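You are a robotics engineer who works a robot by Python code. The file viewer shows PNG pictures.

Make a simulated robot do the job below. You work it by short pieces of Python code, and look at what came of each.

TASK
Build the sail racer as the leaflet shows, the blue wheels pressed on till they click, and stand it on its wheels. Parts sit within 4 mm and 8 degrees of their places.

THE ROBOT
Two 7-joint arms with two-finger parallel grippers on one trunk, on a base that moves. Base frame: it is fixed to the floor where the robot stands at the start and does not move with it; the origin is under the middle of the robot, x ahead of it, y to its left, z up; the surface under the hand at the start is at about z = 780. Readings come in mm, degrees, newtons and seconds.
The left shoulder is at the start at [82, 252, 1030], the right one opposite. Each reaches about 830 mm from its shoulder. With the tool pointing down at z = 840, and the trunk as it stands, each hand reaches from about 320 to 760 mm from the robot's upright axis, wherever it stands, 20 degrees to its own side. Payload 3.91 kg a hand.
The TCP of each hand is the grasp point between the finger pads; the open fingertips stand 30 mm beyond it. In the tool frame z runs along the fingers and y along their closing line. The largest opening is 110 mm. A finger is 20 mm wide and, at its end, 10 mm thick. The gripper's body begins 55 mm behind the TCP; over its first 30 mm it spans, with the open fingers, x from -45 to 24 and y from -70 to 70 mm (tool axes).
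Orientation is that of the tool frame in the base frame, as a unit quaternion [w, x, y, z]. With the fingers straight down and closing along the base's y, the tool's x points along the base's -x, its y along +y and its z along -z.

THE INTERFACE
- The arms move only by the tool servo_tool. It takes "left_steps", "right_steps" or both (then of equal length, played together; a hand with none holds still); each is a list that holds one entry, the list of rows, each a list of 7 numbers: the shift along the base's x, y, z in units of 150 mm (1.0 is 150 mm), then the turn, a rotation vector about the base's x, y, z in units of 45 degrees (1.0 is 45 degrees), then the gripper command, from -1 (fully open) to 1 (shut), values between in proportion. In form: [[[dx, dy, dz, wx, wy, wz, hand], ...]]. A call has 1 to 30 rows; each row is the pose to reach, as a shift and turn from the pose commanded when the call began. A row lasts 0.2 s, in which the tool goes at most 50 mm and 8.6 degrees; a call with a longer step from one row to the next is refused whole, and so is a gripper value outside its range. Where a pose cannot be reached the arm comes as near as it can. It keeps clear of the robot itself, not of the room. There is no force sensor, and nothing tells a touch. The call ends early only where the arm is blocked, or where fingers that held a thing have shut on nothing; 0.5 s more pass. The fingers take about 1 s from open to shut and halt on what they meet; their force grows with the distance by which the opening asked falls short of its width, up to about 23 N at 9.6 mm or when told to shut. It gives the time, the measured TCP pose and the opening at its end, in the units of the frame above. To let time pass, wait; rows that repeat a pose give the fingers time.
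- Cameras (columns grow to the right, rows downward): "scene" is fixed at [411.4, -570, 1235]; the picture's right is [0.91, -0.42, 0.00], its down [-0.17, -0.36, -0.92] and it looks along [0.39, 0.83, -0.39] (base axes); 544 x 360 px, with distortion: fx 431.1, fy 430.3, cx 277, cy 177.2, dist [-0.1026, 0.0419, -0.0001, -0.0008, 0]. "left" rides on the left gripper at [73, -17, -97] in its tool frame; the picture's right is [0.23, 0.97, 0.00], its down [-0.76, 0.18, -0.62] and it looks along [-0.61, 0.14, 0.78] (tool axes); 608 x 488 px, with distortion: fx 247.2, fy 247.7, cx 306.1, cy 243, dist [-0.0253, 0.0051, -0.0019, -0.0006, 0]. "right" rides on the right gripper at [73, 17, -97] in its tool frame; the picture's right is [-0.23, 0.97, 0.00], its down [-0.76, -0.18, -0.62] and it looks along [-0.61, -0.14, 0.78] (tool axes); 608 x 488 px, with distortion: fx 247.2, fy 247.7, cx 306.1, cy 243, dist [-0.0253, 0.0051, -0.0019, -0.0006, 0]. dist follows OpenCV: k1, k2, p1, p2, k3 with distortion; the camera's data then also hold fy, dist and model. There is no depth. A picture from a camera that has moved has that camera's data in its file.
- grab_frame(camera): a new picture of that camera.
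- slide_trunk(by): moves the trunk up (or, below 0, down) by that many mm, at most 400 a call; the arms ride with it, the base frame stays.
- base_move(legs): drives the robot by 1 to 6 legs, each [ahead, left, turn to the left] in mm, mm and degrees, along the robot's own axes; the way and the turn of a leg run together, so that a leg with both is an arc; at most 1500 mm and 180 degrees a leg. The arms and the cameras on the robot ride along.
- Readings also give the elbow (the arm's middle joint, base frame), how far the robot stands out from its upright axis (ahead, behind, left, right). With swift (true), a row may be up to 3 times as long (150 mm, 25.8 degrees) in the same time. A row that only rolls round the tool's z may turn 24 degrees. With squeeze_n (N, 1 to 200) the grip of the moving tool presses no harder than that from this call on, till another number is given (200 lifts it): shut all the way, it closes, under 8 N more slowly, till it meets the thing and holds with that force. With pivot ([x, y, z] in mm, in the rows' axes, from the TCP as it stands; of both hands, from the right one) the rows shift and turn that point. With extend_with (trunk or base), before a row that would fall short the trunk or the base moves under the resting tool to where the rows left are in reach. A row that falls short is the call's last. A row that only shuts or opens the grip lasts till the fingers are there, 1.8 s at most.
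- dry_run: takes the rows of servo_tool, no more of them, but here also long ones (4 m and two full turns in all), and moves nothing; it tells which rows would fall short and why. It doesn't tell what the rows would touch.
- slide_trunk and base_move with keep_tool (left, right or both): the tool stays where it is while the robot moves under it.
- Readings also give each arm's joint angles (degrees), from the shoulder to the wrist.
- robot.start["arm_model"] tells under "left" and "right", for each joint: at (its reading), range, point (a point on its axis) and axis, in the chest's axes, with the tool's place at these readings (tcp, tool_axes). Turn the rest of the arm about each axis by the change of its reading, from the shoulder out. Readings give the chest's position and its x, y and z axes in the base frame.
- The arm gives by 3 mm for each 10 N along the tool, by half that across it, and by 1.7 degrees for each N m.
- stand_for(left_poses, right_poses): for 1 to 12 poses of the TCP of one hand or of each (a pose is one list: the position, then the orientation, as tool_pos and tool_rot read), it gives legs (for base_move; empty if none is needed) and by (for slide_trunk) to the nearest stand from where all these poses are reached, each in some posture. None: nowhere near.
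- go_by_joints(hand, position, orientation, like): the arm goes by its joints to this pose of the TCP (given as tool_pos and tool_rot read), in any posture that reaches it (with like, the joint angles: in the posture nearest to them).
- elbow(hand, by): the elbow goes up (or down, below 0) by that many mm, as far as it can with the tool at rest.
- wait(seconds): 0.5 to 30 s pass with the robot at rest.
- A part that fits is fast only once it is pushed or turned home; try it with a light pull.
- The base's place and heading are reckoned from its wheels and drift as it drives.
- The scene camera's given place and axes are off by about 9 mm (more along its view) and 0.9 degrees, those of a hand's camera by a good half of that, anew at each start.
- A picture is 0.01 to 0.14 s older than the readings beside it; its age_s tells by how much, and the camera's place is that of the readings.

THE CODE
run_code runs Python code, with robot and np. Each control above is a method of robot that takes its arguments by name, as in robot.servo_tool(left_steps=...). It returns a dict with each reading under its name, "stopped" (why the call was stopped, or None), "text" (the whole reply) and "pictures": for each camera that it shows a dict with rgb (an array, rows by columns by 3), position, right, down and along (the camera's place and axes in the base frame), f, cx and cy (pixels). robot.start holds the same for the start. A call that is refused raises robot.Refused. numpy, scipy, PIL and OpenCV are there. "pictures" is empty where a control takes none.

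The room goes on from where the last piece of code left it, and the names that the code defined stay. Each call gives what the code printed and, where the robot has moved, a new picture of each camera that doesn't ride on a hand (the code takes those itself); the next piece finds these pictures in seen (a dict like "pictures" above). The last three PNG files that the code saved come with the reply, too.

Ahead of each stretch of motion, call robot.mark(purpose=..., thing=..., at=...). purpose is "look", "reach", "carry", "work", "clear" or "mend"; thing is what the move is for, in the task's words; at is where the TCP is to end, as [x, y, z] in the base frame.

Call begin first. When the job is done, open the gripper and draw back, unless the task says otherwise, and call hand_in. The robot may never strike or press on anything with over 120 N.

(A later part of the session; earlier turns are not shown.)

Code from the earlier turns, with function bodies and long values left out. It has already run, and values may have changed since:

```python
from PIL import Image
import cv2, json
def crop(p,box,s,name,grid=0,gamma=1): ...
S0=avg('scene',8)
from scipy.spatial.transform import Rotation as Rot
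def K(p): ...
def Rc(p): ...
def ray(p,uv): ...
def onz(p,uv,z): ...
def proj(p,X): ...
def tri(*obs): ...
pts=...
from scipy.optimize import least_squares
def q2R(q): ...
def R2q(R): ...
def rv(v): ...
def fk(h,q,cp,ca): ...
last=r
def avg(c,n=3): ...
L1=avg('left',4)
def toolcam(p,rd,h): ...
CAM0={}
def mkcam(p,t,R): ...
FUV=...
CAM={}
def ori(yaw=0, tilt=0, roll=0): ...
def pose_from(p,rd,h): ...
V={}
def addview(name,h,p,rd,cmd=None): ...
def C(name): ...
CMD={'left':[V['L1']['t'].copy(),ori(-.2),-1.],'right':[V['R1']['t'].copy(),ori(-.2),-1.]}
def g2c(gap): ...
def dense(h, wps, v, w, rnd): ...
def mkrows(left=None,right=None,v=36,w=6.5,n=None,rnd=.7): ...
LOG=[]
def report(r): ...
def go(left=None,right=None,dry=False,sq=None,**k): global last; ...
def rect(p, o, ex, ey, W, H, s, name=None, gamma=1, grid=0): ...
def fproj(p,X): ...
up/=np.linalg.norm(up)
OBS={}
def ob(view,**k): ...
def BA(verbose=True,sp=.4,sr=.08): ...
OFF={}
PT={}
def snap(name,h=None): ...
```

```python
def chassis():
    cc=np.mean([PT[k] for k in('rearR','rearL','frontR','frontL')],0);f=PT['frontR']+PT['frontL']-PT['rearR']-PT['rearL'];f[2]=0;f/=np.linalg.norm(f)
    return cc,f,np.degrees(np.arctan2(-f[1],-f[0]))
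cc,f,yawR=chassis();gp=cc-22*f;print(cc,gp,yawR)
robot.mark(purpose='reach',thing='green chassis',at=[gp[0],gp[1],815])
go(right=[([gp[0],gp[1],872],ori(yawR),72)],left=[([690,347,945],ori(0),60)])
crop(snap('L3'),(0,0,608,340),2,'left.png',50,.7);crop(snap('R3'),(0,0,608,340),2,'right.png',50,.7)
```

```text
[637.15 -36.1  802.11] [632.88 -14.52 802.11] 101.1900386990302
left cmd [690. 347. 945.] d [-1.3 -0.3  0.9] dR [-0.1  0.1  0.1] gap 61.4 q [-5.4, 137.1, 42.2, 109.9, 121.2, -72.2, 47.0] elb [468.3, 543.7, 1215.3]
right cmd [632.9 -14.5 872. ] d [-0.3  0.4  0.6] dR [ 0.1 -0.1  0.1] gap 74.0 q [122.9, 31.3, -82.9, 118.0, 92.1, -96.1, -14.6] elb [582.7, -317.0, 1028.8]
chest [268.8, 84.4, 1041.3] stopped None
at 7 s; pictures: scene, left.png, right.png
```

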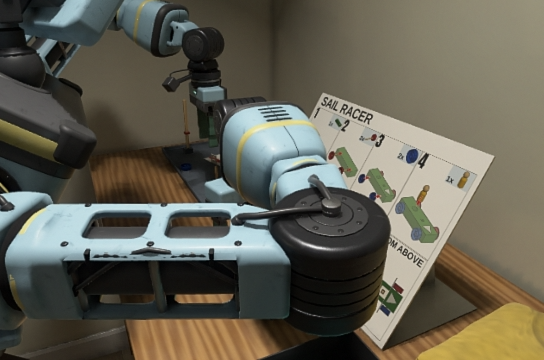

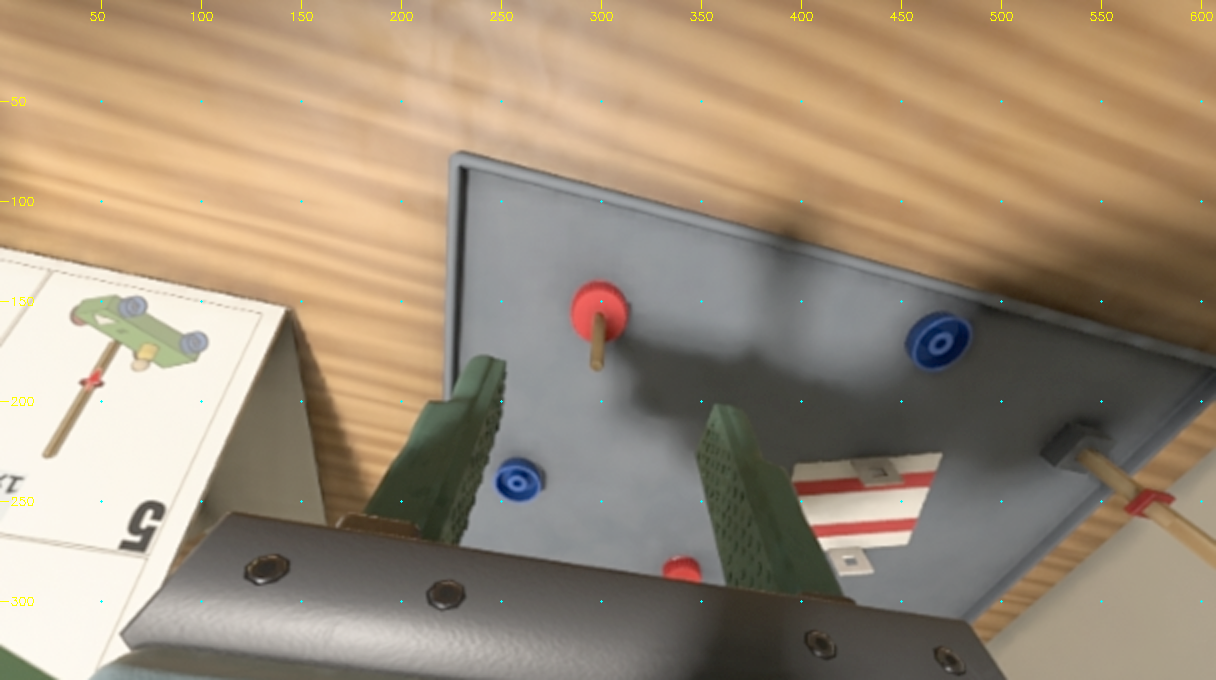

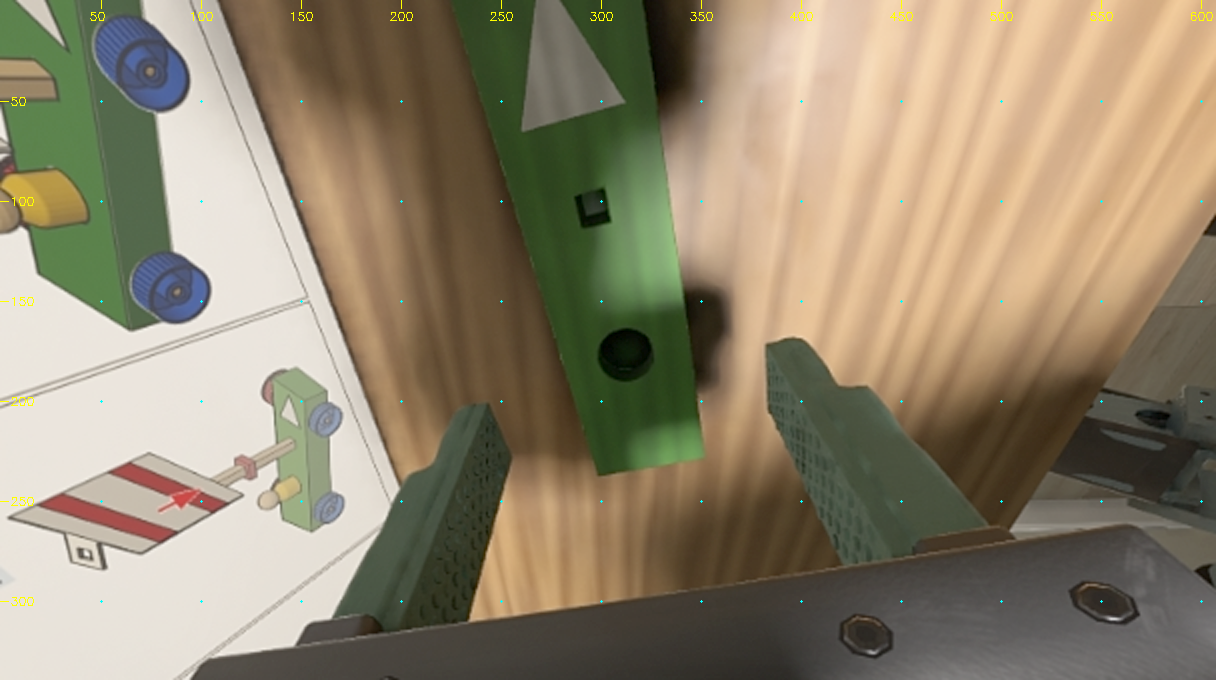

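```python
print('bin',tri((S0,(349,329.5)),(C('R1'),(106,197))),tri((C('R0'),(3,212)),(C('R0'),(3,213))) if 0 else '')
def top(view,c,z,half=25,s=10,gamma=.7,step=5,hy=None):
    # top view: +x up, +y left
    hy=hy or half
    im=np.ascontiguousarray(rect(C(view) if isinstance(view,str) else view,[c[0]+half,c[1]+hy,z],[0,-1,0],[-1,0,0],2*hy,2*half,s,gamma=gamma))
    for x in range(int(np.ceil((c[0]-half)/step))*step,int(c[0]+half)+1,step):
        Y=int(round((c[0]+half-x)*s-.5))
        if x%(2*step)==0: cv2.putText(im,str(x),(2,Y+4),0,.38,(255,255,0),1)
        for y in range(int(np.ceil((c[1]-hy)/step))*step,int(c[1]+hy)+1,step):
            Xp=int(round((c[1]+hy-y)*s-.5));cv2.circle(im,(Xp,Y),1,(0,255,255),-1)
            if y%(2*step)==0: cv2.putText(im,str(y),(Xp-10,10),0,.38,(255,255,0),1)
    cv2.drawMarker(im,(int(hy*s),int(half*s)),(255,0,255),cv2.MARKER_CROSS,12,1)
    return im
def save(ims,name,cols=3):
    h=max(i.shape[0] for i in ims);w=max(i.shape[1] for i in ims);cols=min(cols,len(ims));rows=(len(ims)+cols-1)//cols
    o=np.zeros((h*rows,w*cols,3),np.uint8)
    for k,i in enumerate(ims): o[k//cols*h:k//cols*h+i.shape[0],k%cols*w:k%cols*w+i.shape[1]]=i
    Image.fromarray(o).save(name)
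save([top('R3',PT[k],PT[k][2],20) for k in('sq','round','rearR','rearL','tR','tL')],'a.png')
save([top('L3',PT[k],PT[k][2],20) for k in('r1','r1t','b1','b2','s4','s1')],'b.png')
crop(C('R3'),(0,0,200,300),4,'c.png')
```

```text
bin (array([ 678.5 , -204.65,  815.1 ]), [11.2, 11.2])
at 7 s; pictures: a.png, b.png, c.png
```

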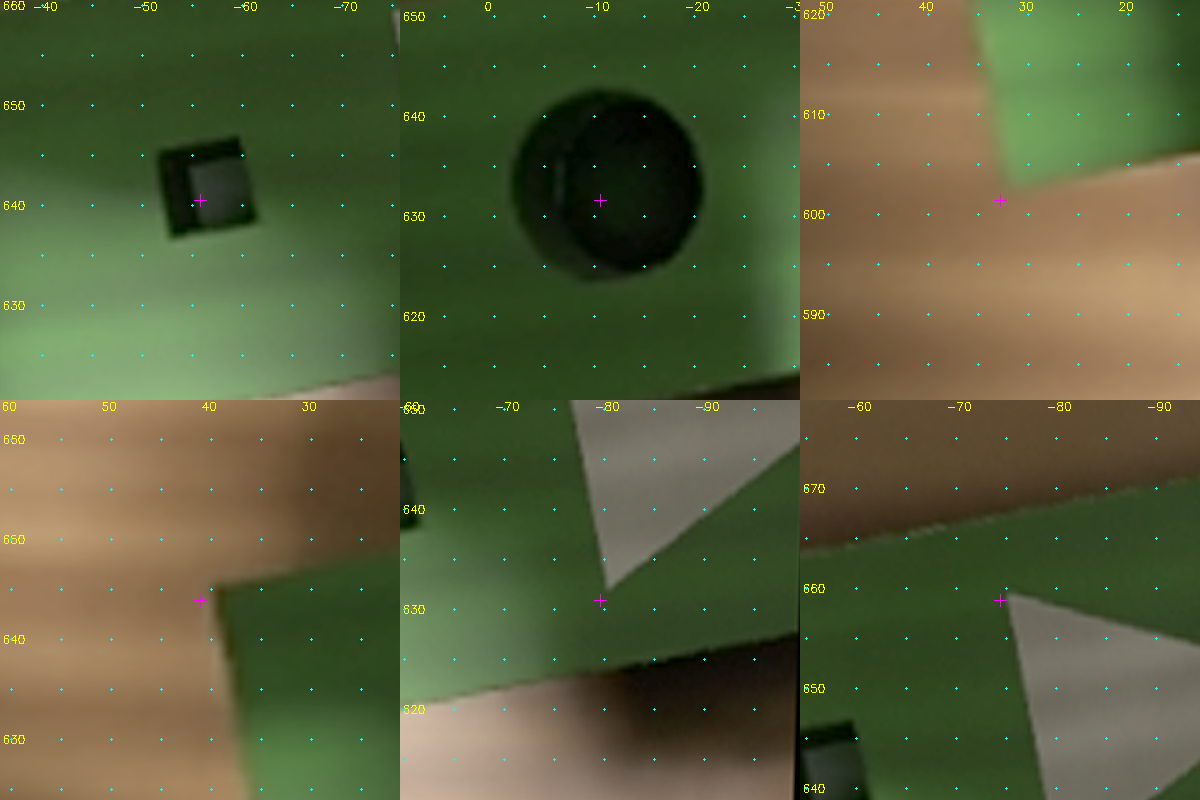

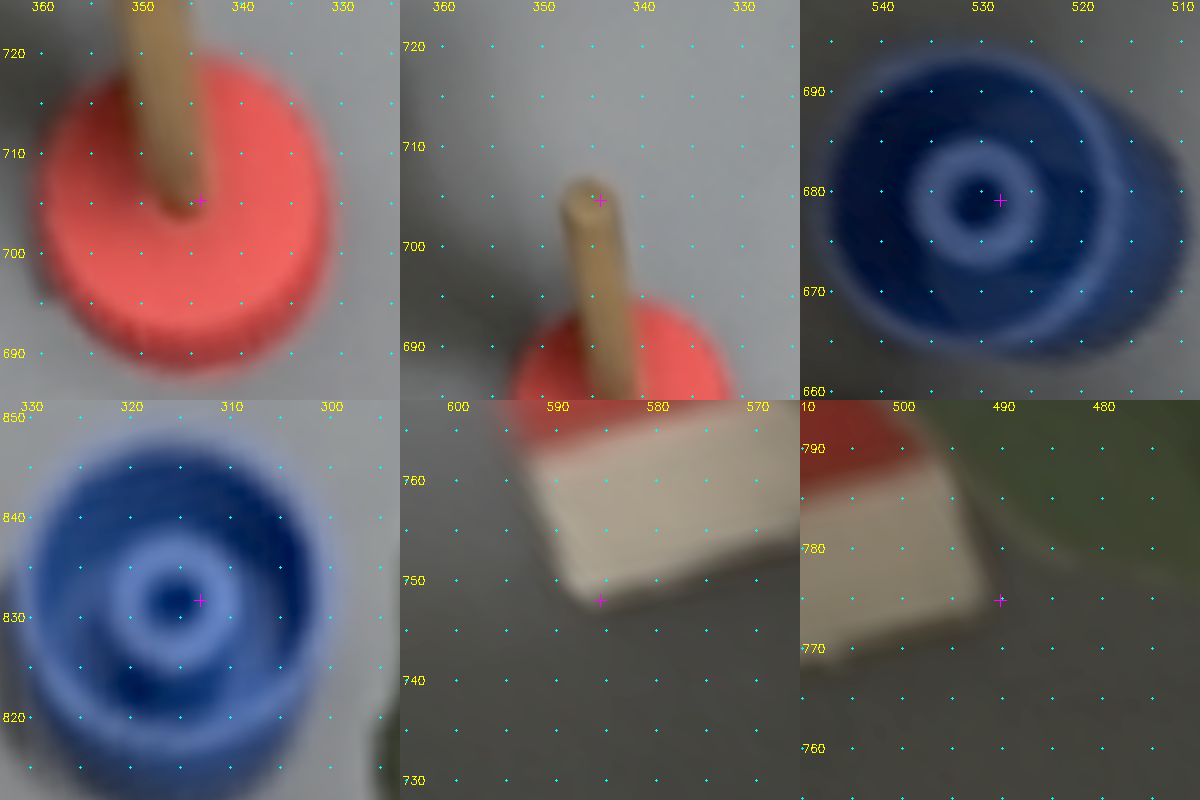

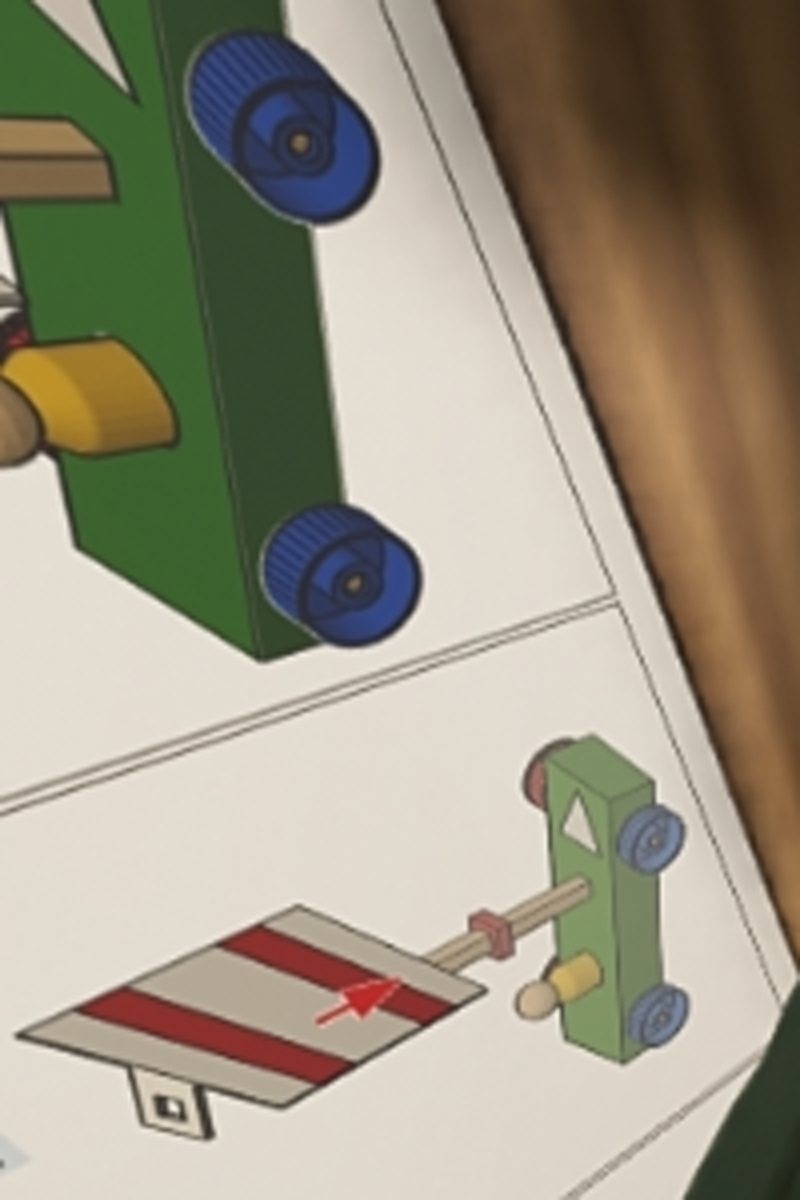

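```python
def obw(view,**k):
    for n,X_ in k.items(): OBS.setdefault(n,{})[view]=fproj(C(view),np.array(X_,float))[0]
def obd(view,**k):
    # offsets in top-view pixels (right, down) at 10 px/mm from predicted PT
    for n,d in k.items(): OBS.setdefault(n,{})[view]=fproj(C(view),PT[n]+[-d[1]/10,-d[0]/10,0])[0]
obd('R3',sq=(7,-13),round=(8,-15),rearR=(9,-14),rearL=(14,-14),tR=(7,-9),tL=(6,-8))
obd('L3',r1=(-18,-7),r1t=(-12,0),b1=(-23,3),b2=(-25,2),s4=(-22,8),s1=(-11,7))
BA()
cc,f,yawR=chassis();gp=cc-22*f;print(cc,gp,yawR)
```

```text
left fing [-0.3  0.1  0.6 -0.6 -0.1  0.5 -0.1  0.2]
right fing [-0.3  0.5  0.5 -0.3  0.4 -0.6 -0.5  0.4]
L0 rms 0.15 pv [ 1.64 -0.06  2.17 -0.   -0.04 -0.1 ] []
L1 rms 0.1 pv [ 0.14  0.14 -0.01  0.03 -0.05 -0.02] []
L2 rms 0.1 pv [-0.14  0.25 -0.18  0.02  0.04  0.07] []
L3 rms 0.15 pv [-0.   -0.42  0.2  -0.05  0.   -0.05] []
R0 rms 0.19 pv [ 3.04  1.36  0.86  0.03 -0.03  0.01] []
R1 rms 0.17 pv [-0.06  0.07 -0.16  0.03  0.04 -0.08] []
R2 rms 0.14 pv [ 0.5  -0.38  0.11 -0.03 -0.06  0.04] []
R3 rms 0.11 pv [-0.4   0.28  0.05  0.01  0.02  0.04] []
cam [ 0.98  0.18 -3.67 -0.7  -0.04  0.38 -6.72 -6.    7.44 -0.05 -0.03 -0.06] 
sd  [0.42 0.5  0.43 0.15 0.15 0.13 0.39 0.46 0.34 0.14 0.14 0.12] 
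off [-0.09 -0.48  0.28 -0.    0.12  0.09 -0.03  0.29  0.5   0.02 -0.12  0.09  9.34]
rearR [601.92  33.41 801.37]
rearL [644.63  41.7  801.03]
frontR [ 631.42 -113.21  801.09]
frontL [ 673.19 -104.93  801.42]
sq [641.23 -55.43 802.01]
round [632.37 -10.13 801.13]
tip [ 650.68 -104.6   802.85]
tR [631.44 -79.33 802.24]
tL [659.32 -74.02 802.39]
r1 [705.94 345.18 792.03]
b1 [678.22 528.13 793.86]
r1t [704.71 344.79 854.05]
s1 [775.08 491.49 784.75]
s2 [857.73 518.89 784.03]
s4 [746.19 585.07 783.17]
b2 [822.48 315.65 794.87]
r2 [883.63 449.   799.43]
[637.79 -35.76 801.23] [633.51 -14.18 801.23] 101.20068089264626
at 7 s; pictures: none, as the robot has not moved
```

```python
robot.mark(purpose='reach',thing='green chassis',at=[633.5,-14.4,814])
go(right=[([633.5,-14.4,814],ori(yawR-.1),58)],v=25)
snap('R4')
def grip(h,gap,sq=None,n=1):
    global last
    a={h+'_steps':[[[0,0,0,0,0,0,g2c(gap)]]*n]}
    if sq: a['squeeze_n']=sq
    r=robot.servo_tool(**a);last=r;CMD[h][2]=g2c(gap)
    LOG.append(({k_:v_ for k_,v_ in r.items() if k_!='pictures'},{h:(CMD[h][0].copy(),CMD[h][1].copy()) for h in CMD}));report(r)
    if r['stopped'] or not r['text'].startswith('time_s'): print(r['text'])
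grip('right',0)
crop(snap('R5'),(0,0,608,340),2,'right.png',50,.7)
go(right=[([633,-12,860],ori(yawR-5,0,3)),([632,36,930],ori(0,0,90))],dry=True)
```

```text
left cmd [690. 347. 945.] d [-1.3  0.2  0.8] dR [-0.2  0.1  0.1] gap 61.4 q [-5.5, 137.0, 42.1, 110.0, 121.1, -72.1, 47.0] elb [468.5, 545.7, 1216.0]
right cmd [633.5 -14.4 814. ] d [1.2 1.6 0.2] dR [ 0.1 -0.1  0.2] gap 59.1 q [117.8, 31.5, -88.0, 117.5, 84.6, -91.3, -15.6] elb [582.6, -320.0, 1000.4]
chest [269.2, 83.5, 1041.8] stopped None
left cmd [690. 347. 945.] d [-1.4  0.   1. ] dR [-0.2  0.1  0.1] gap 61.4 q [-5.5, 137.0, 42.1, 110.0, 121.1, -72.1, 47.0] elb [468.5, 545.7, 1216.0]
right cmd [633.5 -14.4 814. ] d [0.7 1.5 0. ] dR [ 0.2 -0.1  0. ] gap 43.8 q [117.7, 31.5, -87.9, 117.6, 84.6, -91.3, -15.3] elb [578.7, -318.1, 999.5]
chest [269.1, 83.4, 1041.8] stopped None
23 rows every row is in reach
at 10 s; pictures: scene, right.png
```

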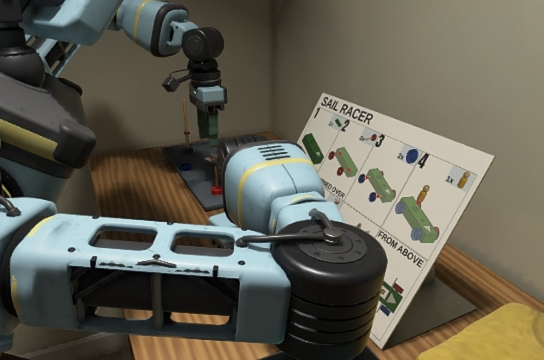

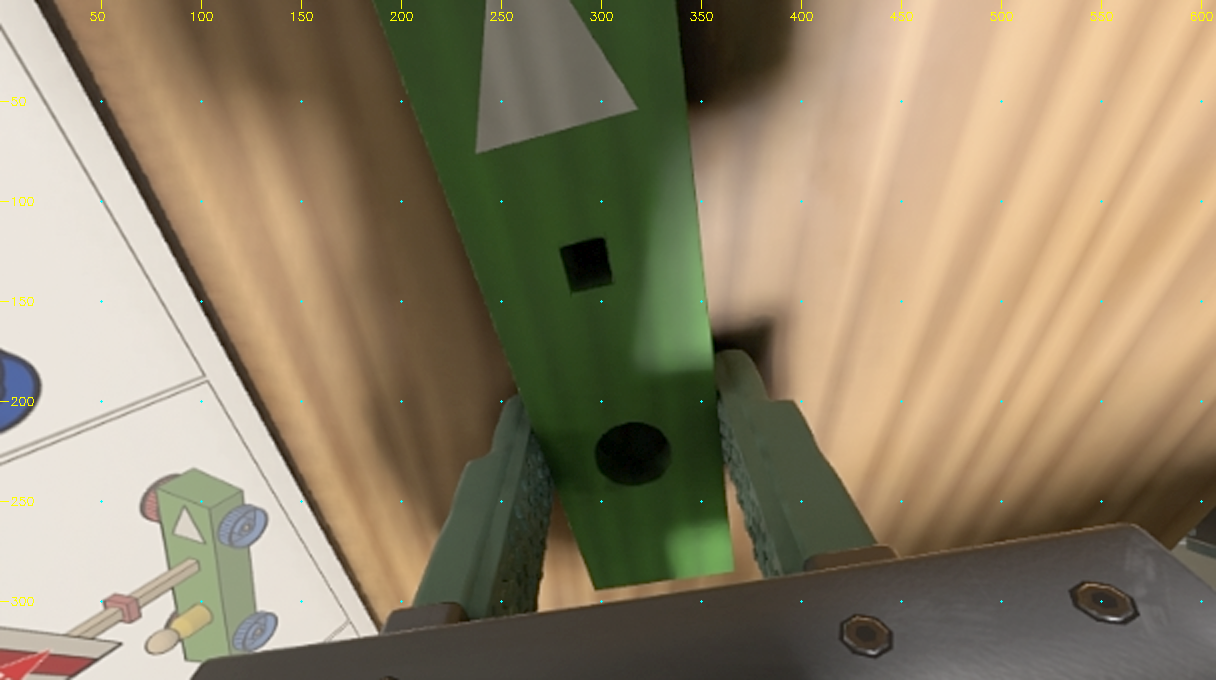

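```python
def sweep(h,wps,ptsT,**k):
    a,_=mkrows(**{h:wps},**k);out=[]
    for r_ in a[h+'_steps'][0]:
        p=CMD[h][0]+150*np.array(r_[:3]);R=rv(45*np.array(r_[3:6]))@CMD[h][1];W_=p+np.array(ptsT)@R.T;out.append(np.r_[W_.min(0),W_.max(0)])
    return np.array(out)
wr=[([633,-12,865],ori(yawR-3,0,2)),([632,15,920],ori(45,0,40)),([632,36,930],ori(0,0,90))]
print(sweep('right',wr,[[x,y,z] for x in(-53,97) for y in(-22,22) for z in(12,36)]).round())
go(right=wr,left=[([705,345.3,893],ori(0),30)],dry=True)
robot.mark(purpose='carry',thing='green chassis',at=[632,36,930])
go(right=wr,left=[([705,345.3,893],ori(0),30)],w=7.5)
crop(snap('L4'),(0,0,608,340),2,'left.png',50,.7);crop(snap('R6'),(0,0,608,340),2,'right.png',50,.7)
```

```text
[[ 602. -113.  787.  673.   42.  811.]
 [ 602. -112.  810.  669.   43.  835.]
 [ 604. -109.  827.  663.   45.  857.]
 [ 606. -105.  831.  653.   47.  867.]
 [ 596. -102.  834.  657.   52.  875.]
 [ 586. -100.  837.  660.   57.  882.]
 [ 576.  -96.  841.  663.   62.  890.]
 [ 567.  -92.  846.  666.   66.  897.]
 [ 558.  -86.  852.  669.   70.  904.]
 [ 550.  -80.  858.  672.   74.  910.]
 [ 544.  -73.  865.  674.   77.  916.]
 [ 538.  -65.  873.  675.   79.  922.]
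 [ 534.  -57.  877.  677.   82.  927.]
 [ 531.  -48.  877.  678.   84.  931.]
 [ 529.  -38.  877.  679.   85.  935.]
 [ 527.  -28.  878.  680.   85.  939.]
 [ 527.  -18.  879.  681.   85.  942.]
 [ 526.   -7.  882.  682.   84.  945.]
 [ 527.    4.  886.  683.   83.  947.]
 [ 528.   15.  890.  684.   81.  949.]
 [ 530.   26.  895.  684.   78.  951.]
 [ 532.   37.  901.  685.   75.  952.]
 [ 534.   45.  906.  685.   73.  952.]
 [ 535.   48.  908.  685.   72.  952.]]
24 rows every row is in reach
left cmd [705.  345.3 893. ] d [-0.3  0.5  0.1] dR [0.1 0.1 0.1] gap 30.5 q [-14.0, 137.4, 43.8, 108.9, 114.8, -68.3, 49.3] elb [495.3, 545.6, 1187.2]
right cmd [632.  36. 930.] d [1.5 1.3 0.8] dR [-0.4  0.  -0.2] gap 43.8 q [82.2, 50.7, -58.6, 122.1, 137.6, -29.9, 21.8] elb [463.9, -411.4, 885.5]
chest [268.0, 85.7, 1041.3] stopped None
at 15 s; pictures: scene, left.png, right.png
```

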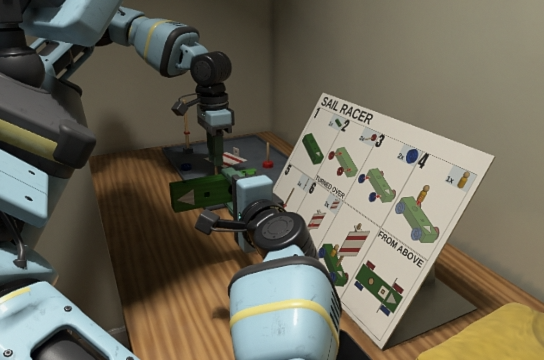

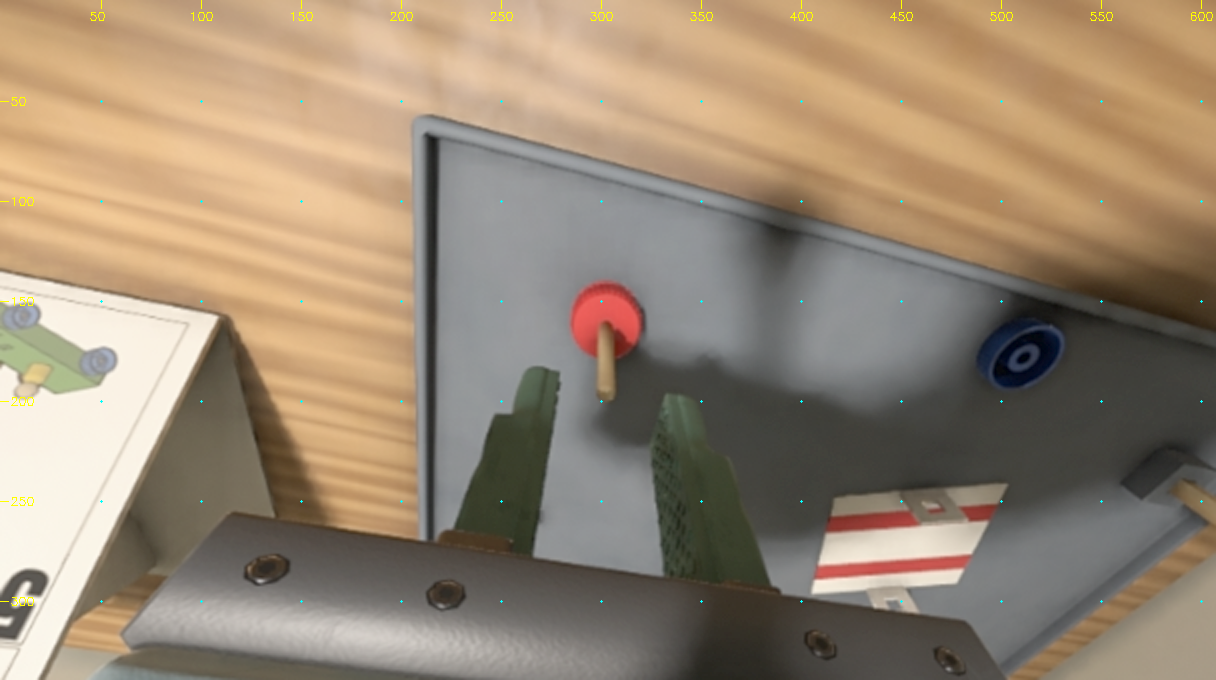

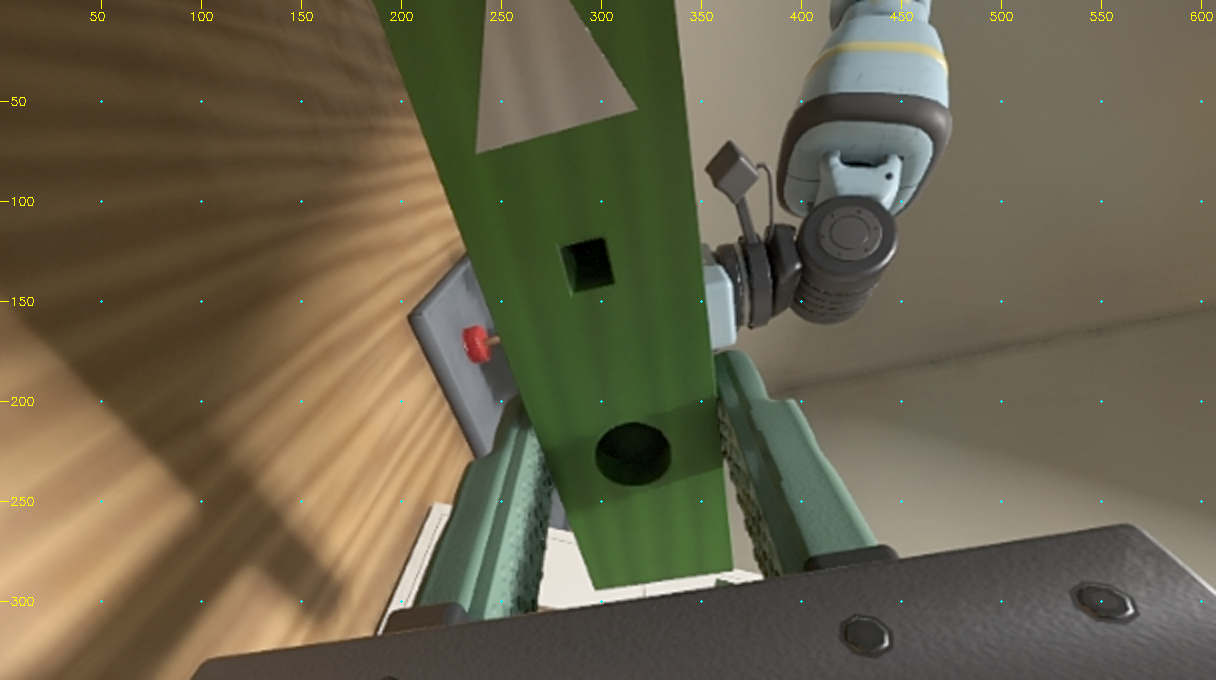

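```python
S1=avg('scene',3)
for z in (810,820,830,840): print(z,onz(S0,(300,344),z),onz(C('R0'),(160,200),z),onz(C('R1'),(50,125),z),onz(C('R0'),(70,192),z))
robot.mark(purpose='carry',thing='green chassis',at=[632,36,930])
r=robot.elbow(hand='right',by=110);last=r;report(r);print(r['text'][:200])
S2=avg('scene',3)
save([cv2.resize(S['rgb'][300:360,240:400],None,fx=6,fy=6,interpolation=cv2.INTER_CUBIC) for S in(S0,S1,S2)],'a.png',1)
save([top('L4',PT[k],PT[k][2],20) for k in('r1','r1t','b1','s2','s4','s1')],'b.png')
```

```text
810 [ 621.17 -192.59  810.  ] [ 492.81 -206.91  810.  ] [ 567.01 -199.11  810.  ] [ 449.93 -330.98  810.  ]
820 [ 616.23 -201.47  820.  ] [ 488.98 -199.17  820.  ] [ 567.03 -189.12  820.  ] [ 447.41 -319.46  820.  ]
830 [ 611.3  -210.35  830.  ] [ 485.15 -191.43  830.  ] [ 567.05 -179.12  830.  ] [ 444.88 -307.94  830.  ]
840 [ 606.36 -219.23  840.  ] [ 481.32 -183.69  840.  ] [ 567.06 -169.13  840.  ] [ 442.36 -296.43  840.  ]
left cmd [705.  345.3 893. ] d [ 0.4 -2.4  0.8] dR [0.2 0.1 0.1] gap 30.5 q [-14.0, 137.4, 43.8, 108.9, 114.8, -68.3, 49.3] elb [495.3, 545.6, 1187.2]
right cmd [632.  36. 930.] d [ 1.4 -0.6 -0.3] dR [-0.3  0.1  0.1] gap 43.8 q [96.1, 54.2, -75.6, 122.2, 158.9, -24.5, 3.2] elb [478.7, -421.9, 933.5]
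chest [268.7, 83.7, 1041.5] stopped None
time_s: 15.9
left_tool_pos: [705.4, 342.9, 893.8]
left_tool_rot: [-0.001, -0.001, 1.0, 0.002]
left_finger_gap: 30.5
left_joint angles: [-14.0, 137.4, 43.8, 108.9, 114.8, -68.3, 49.3]
left_elbow: [495.
at 16 s; pictures: scene, a.png, b.png
```

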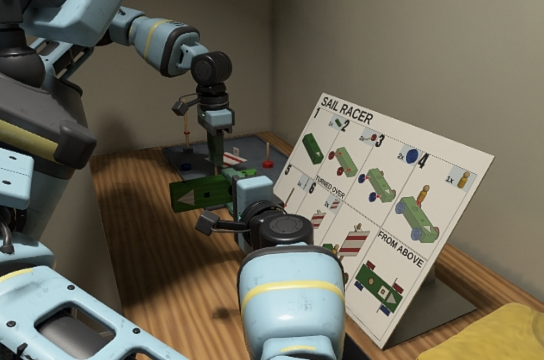

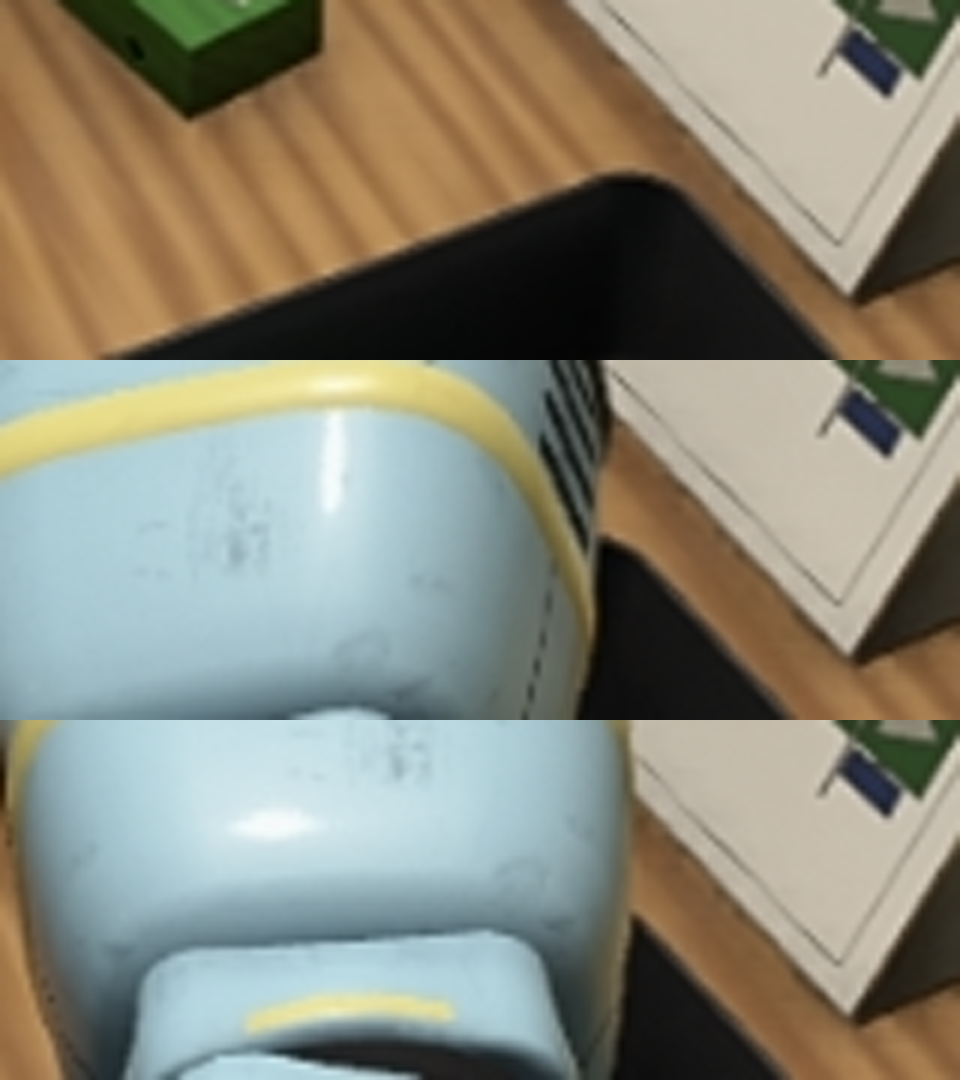

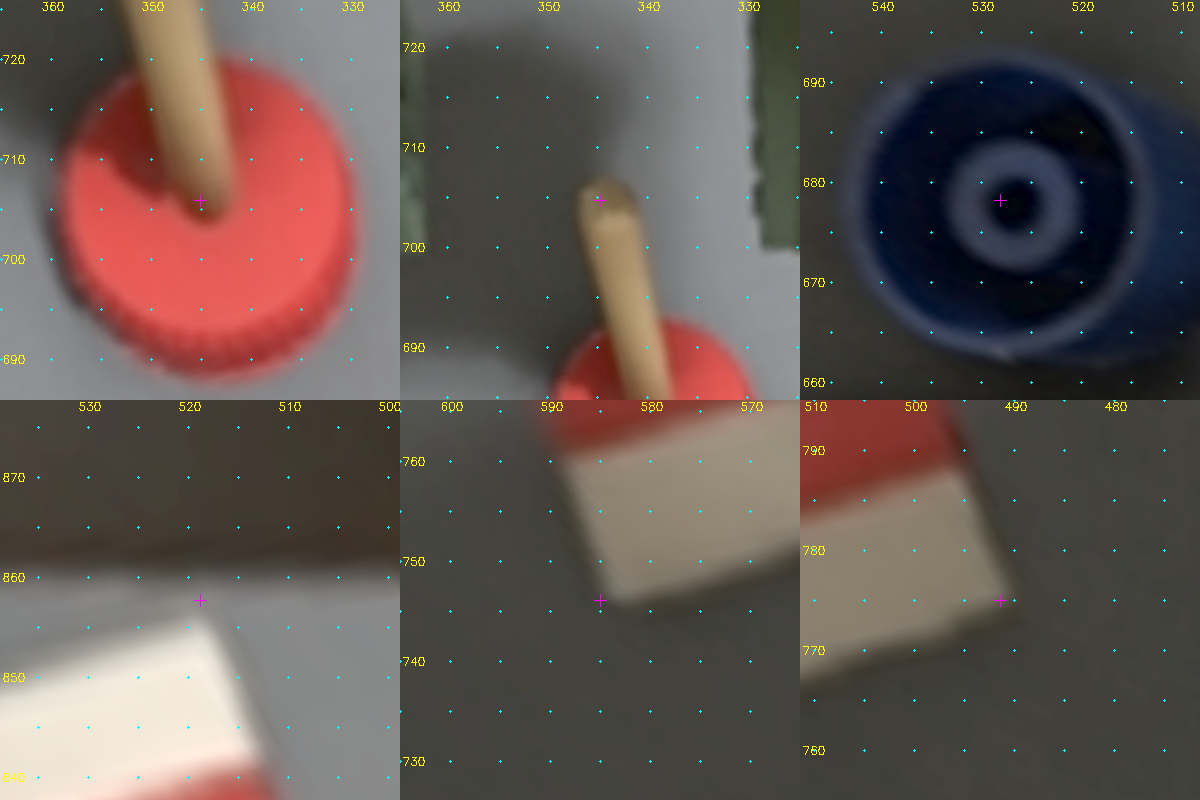

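```python
obd('L4',r1=(4,-6),r1t=(7,0),b1=(13,5),s2=(3,20),s4=(13,3),s1=(10,0))
BA()
robot.mark(purpose='reach',thing='axle with red wheel',at=[705,345,846])
go(left=[([705.1,345,846],ori(0),20)],v=25)
snap('L5')
grip('left',0,sq=10)
snap('L6')
def tv(view): 
    h=V[view]['h'];return mkcam(V[view]['raw'],*CAM[h])
save([cv2.resize(V[n]['raw']['rgb'][140:300,250:370],None,fx=5,fy=5,interpolation=cv2.INTER_CUBIC) for n in('L5','L6')],'a.png')
save([top(n,PT[k],PT[k][2],20) for k in('r1','r1t') for n in('L5','L6')],'b.png',2)
```

```text
left fing [-0.3  0.2  0.6 -0.5 -0.2  0.4 -0.2  0.2]
right fing [-0.4  0.4  0.5 -0.3  0.4 -0.5 -0.4  0.4]
L0 rms 0.15 pv [ 1.85  0.22  1.96  0.01 -0.04 -0.04] []
L1 rms 0.15 pv [ 0.16  0.19 -0.04  0.03 -0.04  0.01] []
L2 rms 0.15 pv [-0.09  0.22 -0.21 -0.    0.04  0.1 ] []
L3 rms 0.14 pv [ 0.05 -0.64  0.14 -0.09 -0.   -0.03] []
L4 rms 0.22 pv [-0.11  0.11  0.1   0.06  0.   -0.07] []
R0 rms 0.19 pv [ 3.26  1.32  0.8   0.03 -0.03  0.03] []
R1 rms 0.16 pv [-0.05  0.07 -0.2   0.03  0.04 -0.08] []
R2 rms 0.14 pv [ 0.48 -0.39  0.12 -0.03 -0.06  0.04] []
R3 rms 0.11 pv [-0.4   0.3   0.08  0.01  0.02  0.03] []
cam [ 1.04  0.51 -3.76 -0.62 -0.04  0.46 -6.71 -5.89  7.49 -0.   -0.05 -0.05] 
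sd  [0.37 0.41 0.42 0.13 0.13 0.12 0.38 0.41 0.33 0.13 0.14 0.11] 
off [-0.18 -0.46  0.4   0.05  0.12  0.07  0.01  0.23  0.48  0.02 -0.13  0.1   9.34]
rearR [602.03  33.24 801.55]
rearL [644.7   41.52 801.24]
frontR [ 631.47 -113.22  801.51]
frontL [ 673.17 -104.91  801.9 ]
sq [641.28 -55.5  802.35]
round [632.45 -10.26 801.39]
tip [ 650.69 -104.58  803.33]
tR [631.5  -79.36 802.64]
tL [659.32 -74.06 802.8 ]
r1 [706.25 345.01 791.7 ]
b1 [678.36 528.04 793.49]
r1t [704.78 344.49 853.84]
s1 [775.5  491.21 784.42]
s2 [857.84 518.98 783.35]
s4 [746.88 585.25 782.45]
b2 [823.53 315.09 793.59]
r2 [883.79 448.59 799.31]
left cmd [705.1 345.  846. ] d [-3.  -2.3 -0.4] dR [0.2 0.1 0.1] gap 21.6 q [-21.0, 136.4, 44.8, 110.0, 108.3, -64.9, 52.6] elb [506.6, 550.6, 1157.9]
right cmd [632.  36. 930.] d [ 1.2 -0.5 -0.4] dR [-0.3  0.   0.2] gap 43.8 q [96.0, 54.1, -75.5, 122.1, 158.8, -24.6, 3.4] elb [478.8, -421.5, 934.5]
chest [268.7, 83.7, 1041.5] stopped None
left cmd [705.1 345.  846. ] d [-1.2 -0.9 -0.4] dR [0.2 0.1 0.2] gap 5.1 q [-21.0, 136.3, 44.8, 109.9, 108.3, -64.9, 52.5] elb [506.6, 550.6, 1157.9]
right cmd [632.  36. 930.] d [ 1.2 -0.5 -0.4] dR [-0.3  0.   0.2] gap 43.8 q [96.0, 54.2, -75.5, 122.1, 158.8, -24.6, 3.4] elb [478.8, -421.5, 934.5]
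chest [268.7, 83.7, 1041.5] stopped None
at 19 s; pictures: scene, a.png, b.png
```

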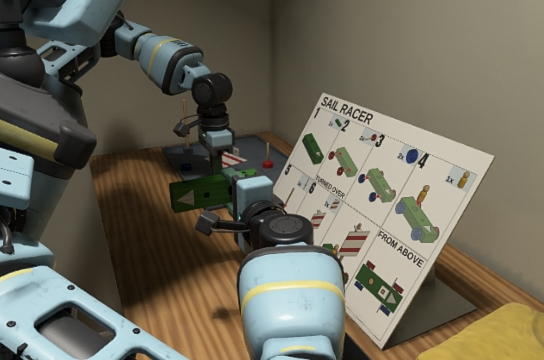

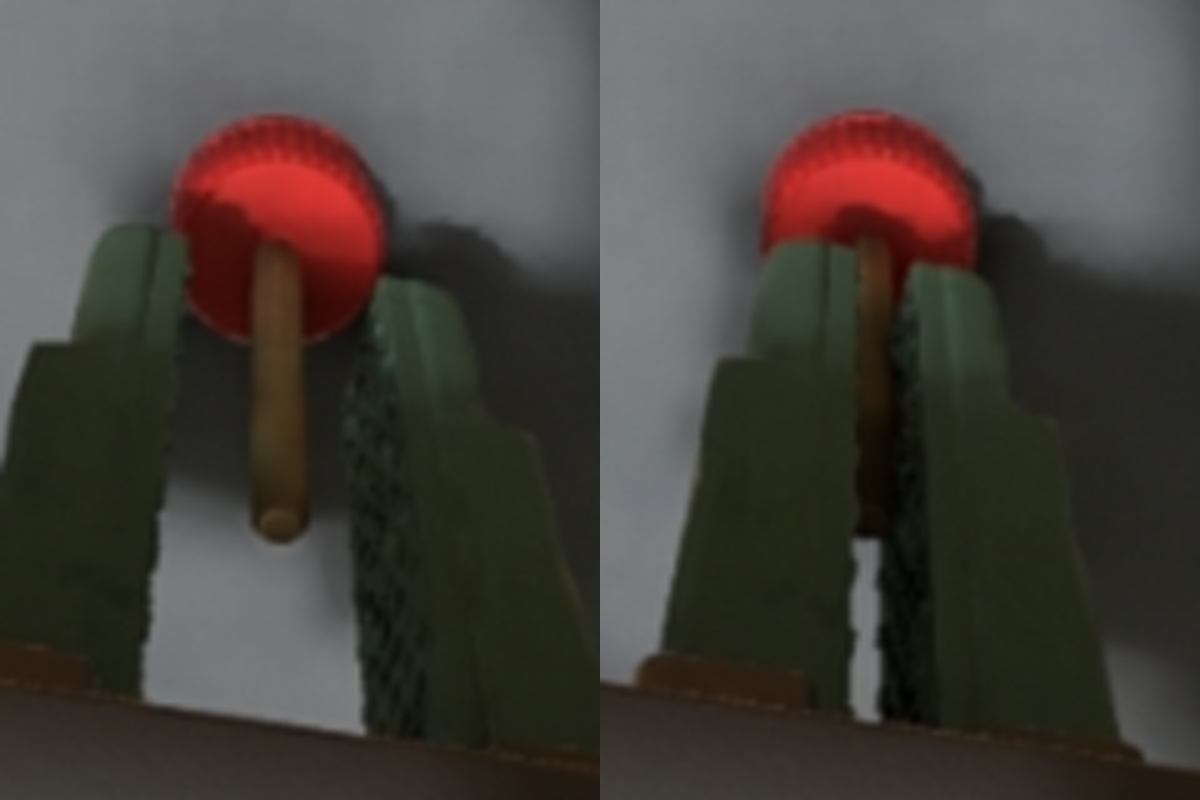

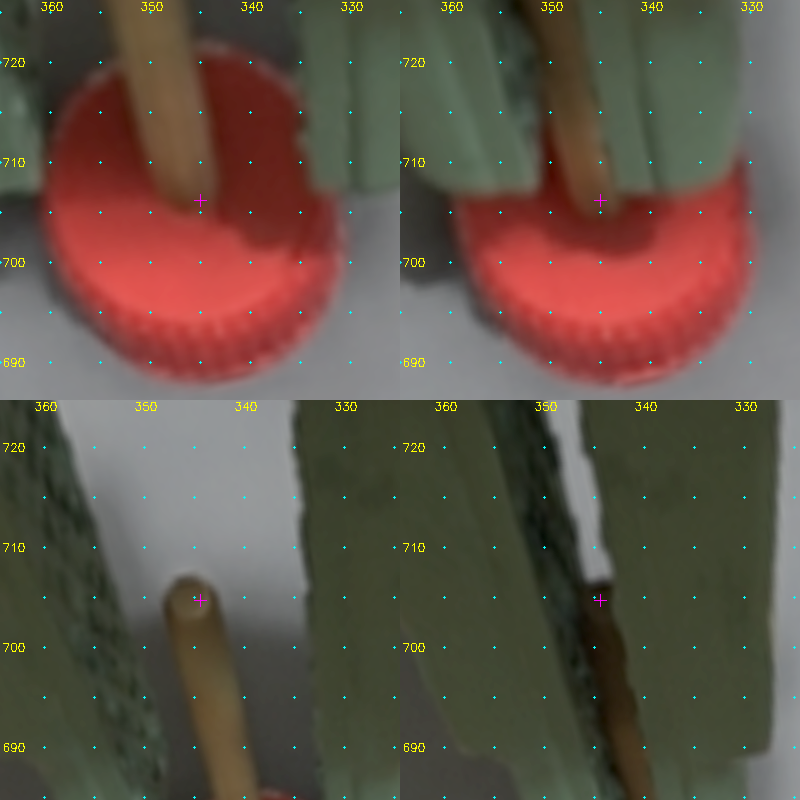

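```python
CP=np.mean([l[0]['chest position'] for l in LOG],0);CA=Rot.from_matrix([np.array(l[0]['chest axes']).T for l in LOG]).mean().as_matrix().T
print(CP)
for n in V:
    v=V[n]
    if v['cmd'] is None: continue
    t,R,_=fk(v['h'],v['rd'][v['h']+'_joint angles'],CP,CA)
    print(n,'fk',(t-v['cmd'][0]).round(1),np.degrees(Rot.from_matrix(R@v['cmd'][1].T).as_rotvec()).round(2),'t1',(v['t1']-v['cmd'][0]).round(1),'t2',(v['t2']-v['cmd'][0]).round(1),'vis',(v['t']-v['cmd'][0]).round(1),np.degrees(Rot.from_matrix(v['R']@v['cmd'][1].T).as_rotvec()).round(2))
cc,f,_=chassis();l=np.cross([0,0,1],f)
o=cc-22*l-85*f+[0,0,8]
a=rect(C('R0'),o,f,[0,0,-1],170,40,7,gamma=.5)
# scene camera fit
SO={k:pts[k][0][1] for k in('rearR','rearL','frontR','frontL','sq','round','tR','tL')};SO.update(r1=(216.7,188.3),b1=(185.8,165),r1t=(215.5,165.5),b2=(266.3,184),s1=(224,167.5),s2=(247,160),s4=(203,158.5))
def res(x): return np.r_[(fproj(mkcam(S0,S0['position']+x[:3],rv(x[3:])@Rc(S0)),np.array([PT[k] for k in SO]))-np.array(list(SO.values()))).ravel()/.4,x[:3]/9,x[3:]/.9]
s=least_squares(res,np.zeros(6));print(s.x,s.fun.round(1));SC=(S0['position']+s.x[:3],rv(s.x[3:])@Rc(S0))
b=rect(mkcam(S0,*SC),o,f,[0,0,-1],170,40,7,gamma=.45)
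c_=rect(C('L0'),o,f,[0,0,-1],170,40,7,gamma=.5)
save([a,b,c_],'a.png',1)
crop(C('R2'),(85,95,205,205),9,'b.png',10,.7)
crop(C('R1'),(115,170,385,310),4,'c.png',10,1)
```

```text
[ 268.77   84.11 1041.46]
L1 fk [-0.5  1.2  0.1] [-0.01 -0.06  0.12] t1 [-0.9  0.5  0.3] t2 [ 0.9 -0.5 -0.3] vis [-0.  -0.3  0.4] [0.08 0.08 0.08]
R1 fk [-0.   0.3  0.3] [-0.04 -0.07 -0.04] t1 [-0.2 -0.3 -0.5] t2 [0.2 0.3 0.5] vis [-0.   0.3  0.3] [ 0.05 -0.09  0.01]
L2 fk [-0.5  0.9 -0.2] [-0.05  0.1   0.16] t1 [-0.9  0.1  0.1] t2 [ 0.7 -0.9 -0.6] vis [-0.3 -0.2  0.2] [0.05 0.16 0.17]
R2 fk [0.5 0.8 1.2] [ 0.11 -0.23  0.13] t1 [ 0.3 -0.7 -0.1] t2 [0.7 0.4 2. ] vis [ 0.5 -0.2  0.6] [-0.02 -0.19  0.14]
L3 fk [-0.5 -0.4  1.2] [-0.21  0.04  0.06] t1 [-1.3 -0.3  0.9] t2 [ 1.7 -1.8  1.7] vis [-0.1 -1.1  0.5] [-0.04  0.12  0.03]
R3 fk [-0.7  1.3 -0. ] [ 0.09 -0.04 -0.04] t1 [-0.3  0.4  0.6] t2 [-1.   1.8  0.7] vis [-0.4  0.5  0.6] [ 0.03 -0.11  0.13]
R4 fk [ 1.4  1.1 -1.3] [ 0.02 -0.03  0.14] t1 [1.2 1.6 0.2] t2 [0.7 1.8 0.2] vis [0.  0.2 0.5] [ 0.02 -0.13  0.1 ]
R5 fk [ 0.7  1.5 -1.3] [ 0.11  0.01 -0.07] t1 [0.7 1.5 0. ] t2 [-0.1  1.1  0.4] vis [0.  0.2 0.5] [ 0.02 -0.13  0.1 ]
L4 fk [-0.7 -1.3  1.7] [ 0.19 -0.07 -0.03] t1 [-0.3  0.5  0.1] t2 [-0.3 -1.7  1.1] vis [-0.3 -0.4  0.5] [ 0.11  0.12 -0.  ]
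R6 fk [ 1.7 -0.5  0.3] [-0.35  0.04 -0.06] t1 [1.5 1.3 0.8] t2 [ 1.1 -1.1  1.7] vis [0.  0.2 0.5] [ 0.02 -0.13  0.1 ]
L5 fk [-2.3 -1.2  0.2] [0.2  0.05 0.05] t1 [-3.  -2.3 -0.4] t2 [-1.5 -3.2  0.4] vis [-0.2 -0.5  0.4] [0.05 0.12 0.07]
L6 fk [-1.8 -0.5  0.4] [0.14 0.   0.12] t1 [-1.2 -0.9 -0.4] t2 [ 0.4 -1.6  0.2] vis [-0.2 -0.5  0.4] [0.05 0.12 0.07]
[-1.58  0.25 -6.44 -0.14 -0.45 -1.43] [-0.4 -0.5 -0.2  1.1  1.  -0.8  0.4  0.3 -0.1 -0.4 -0.4  0.4 -0.2  0.2 -0.7 -0.2  1.2  1.4 -0.3  0.3 -0.2 -0.6 -0.5  0.6 -1.  -1.2  0.1 -0.7  1.3
  0.1 -0.2  0.  -0.7 -0.2 -0.5 -1.6]
at 19 s; pictures: a.png, b.png, c.png
```

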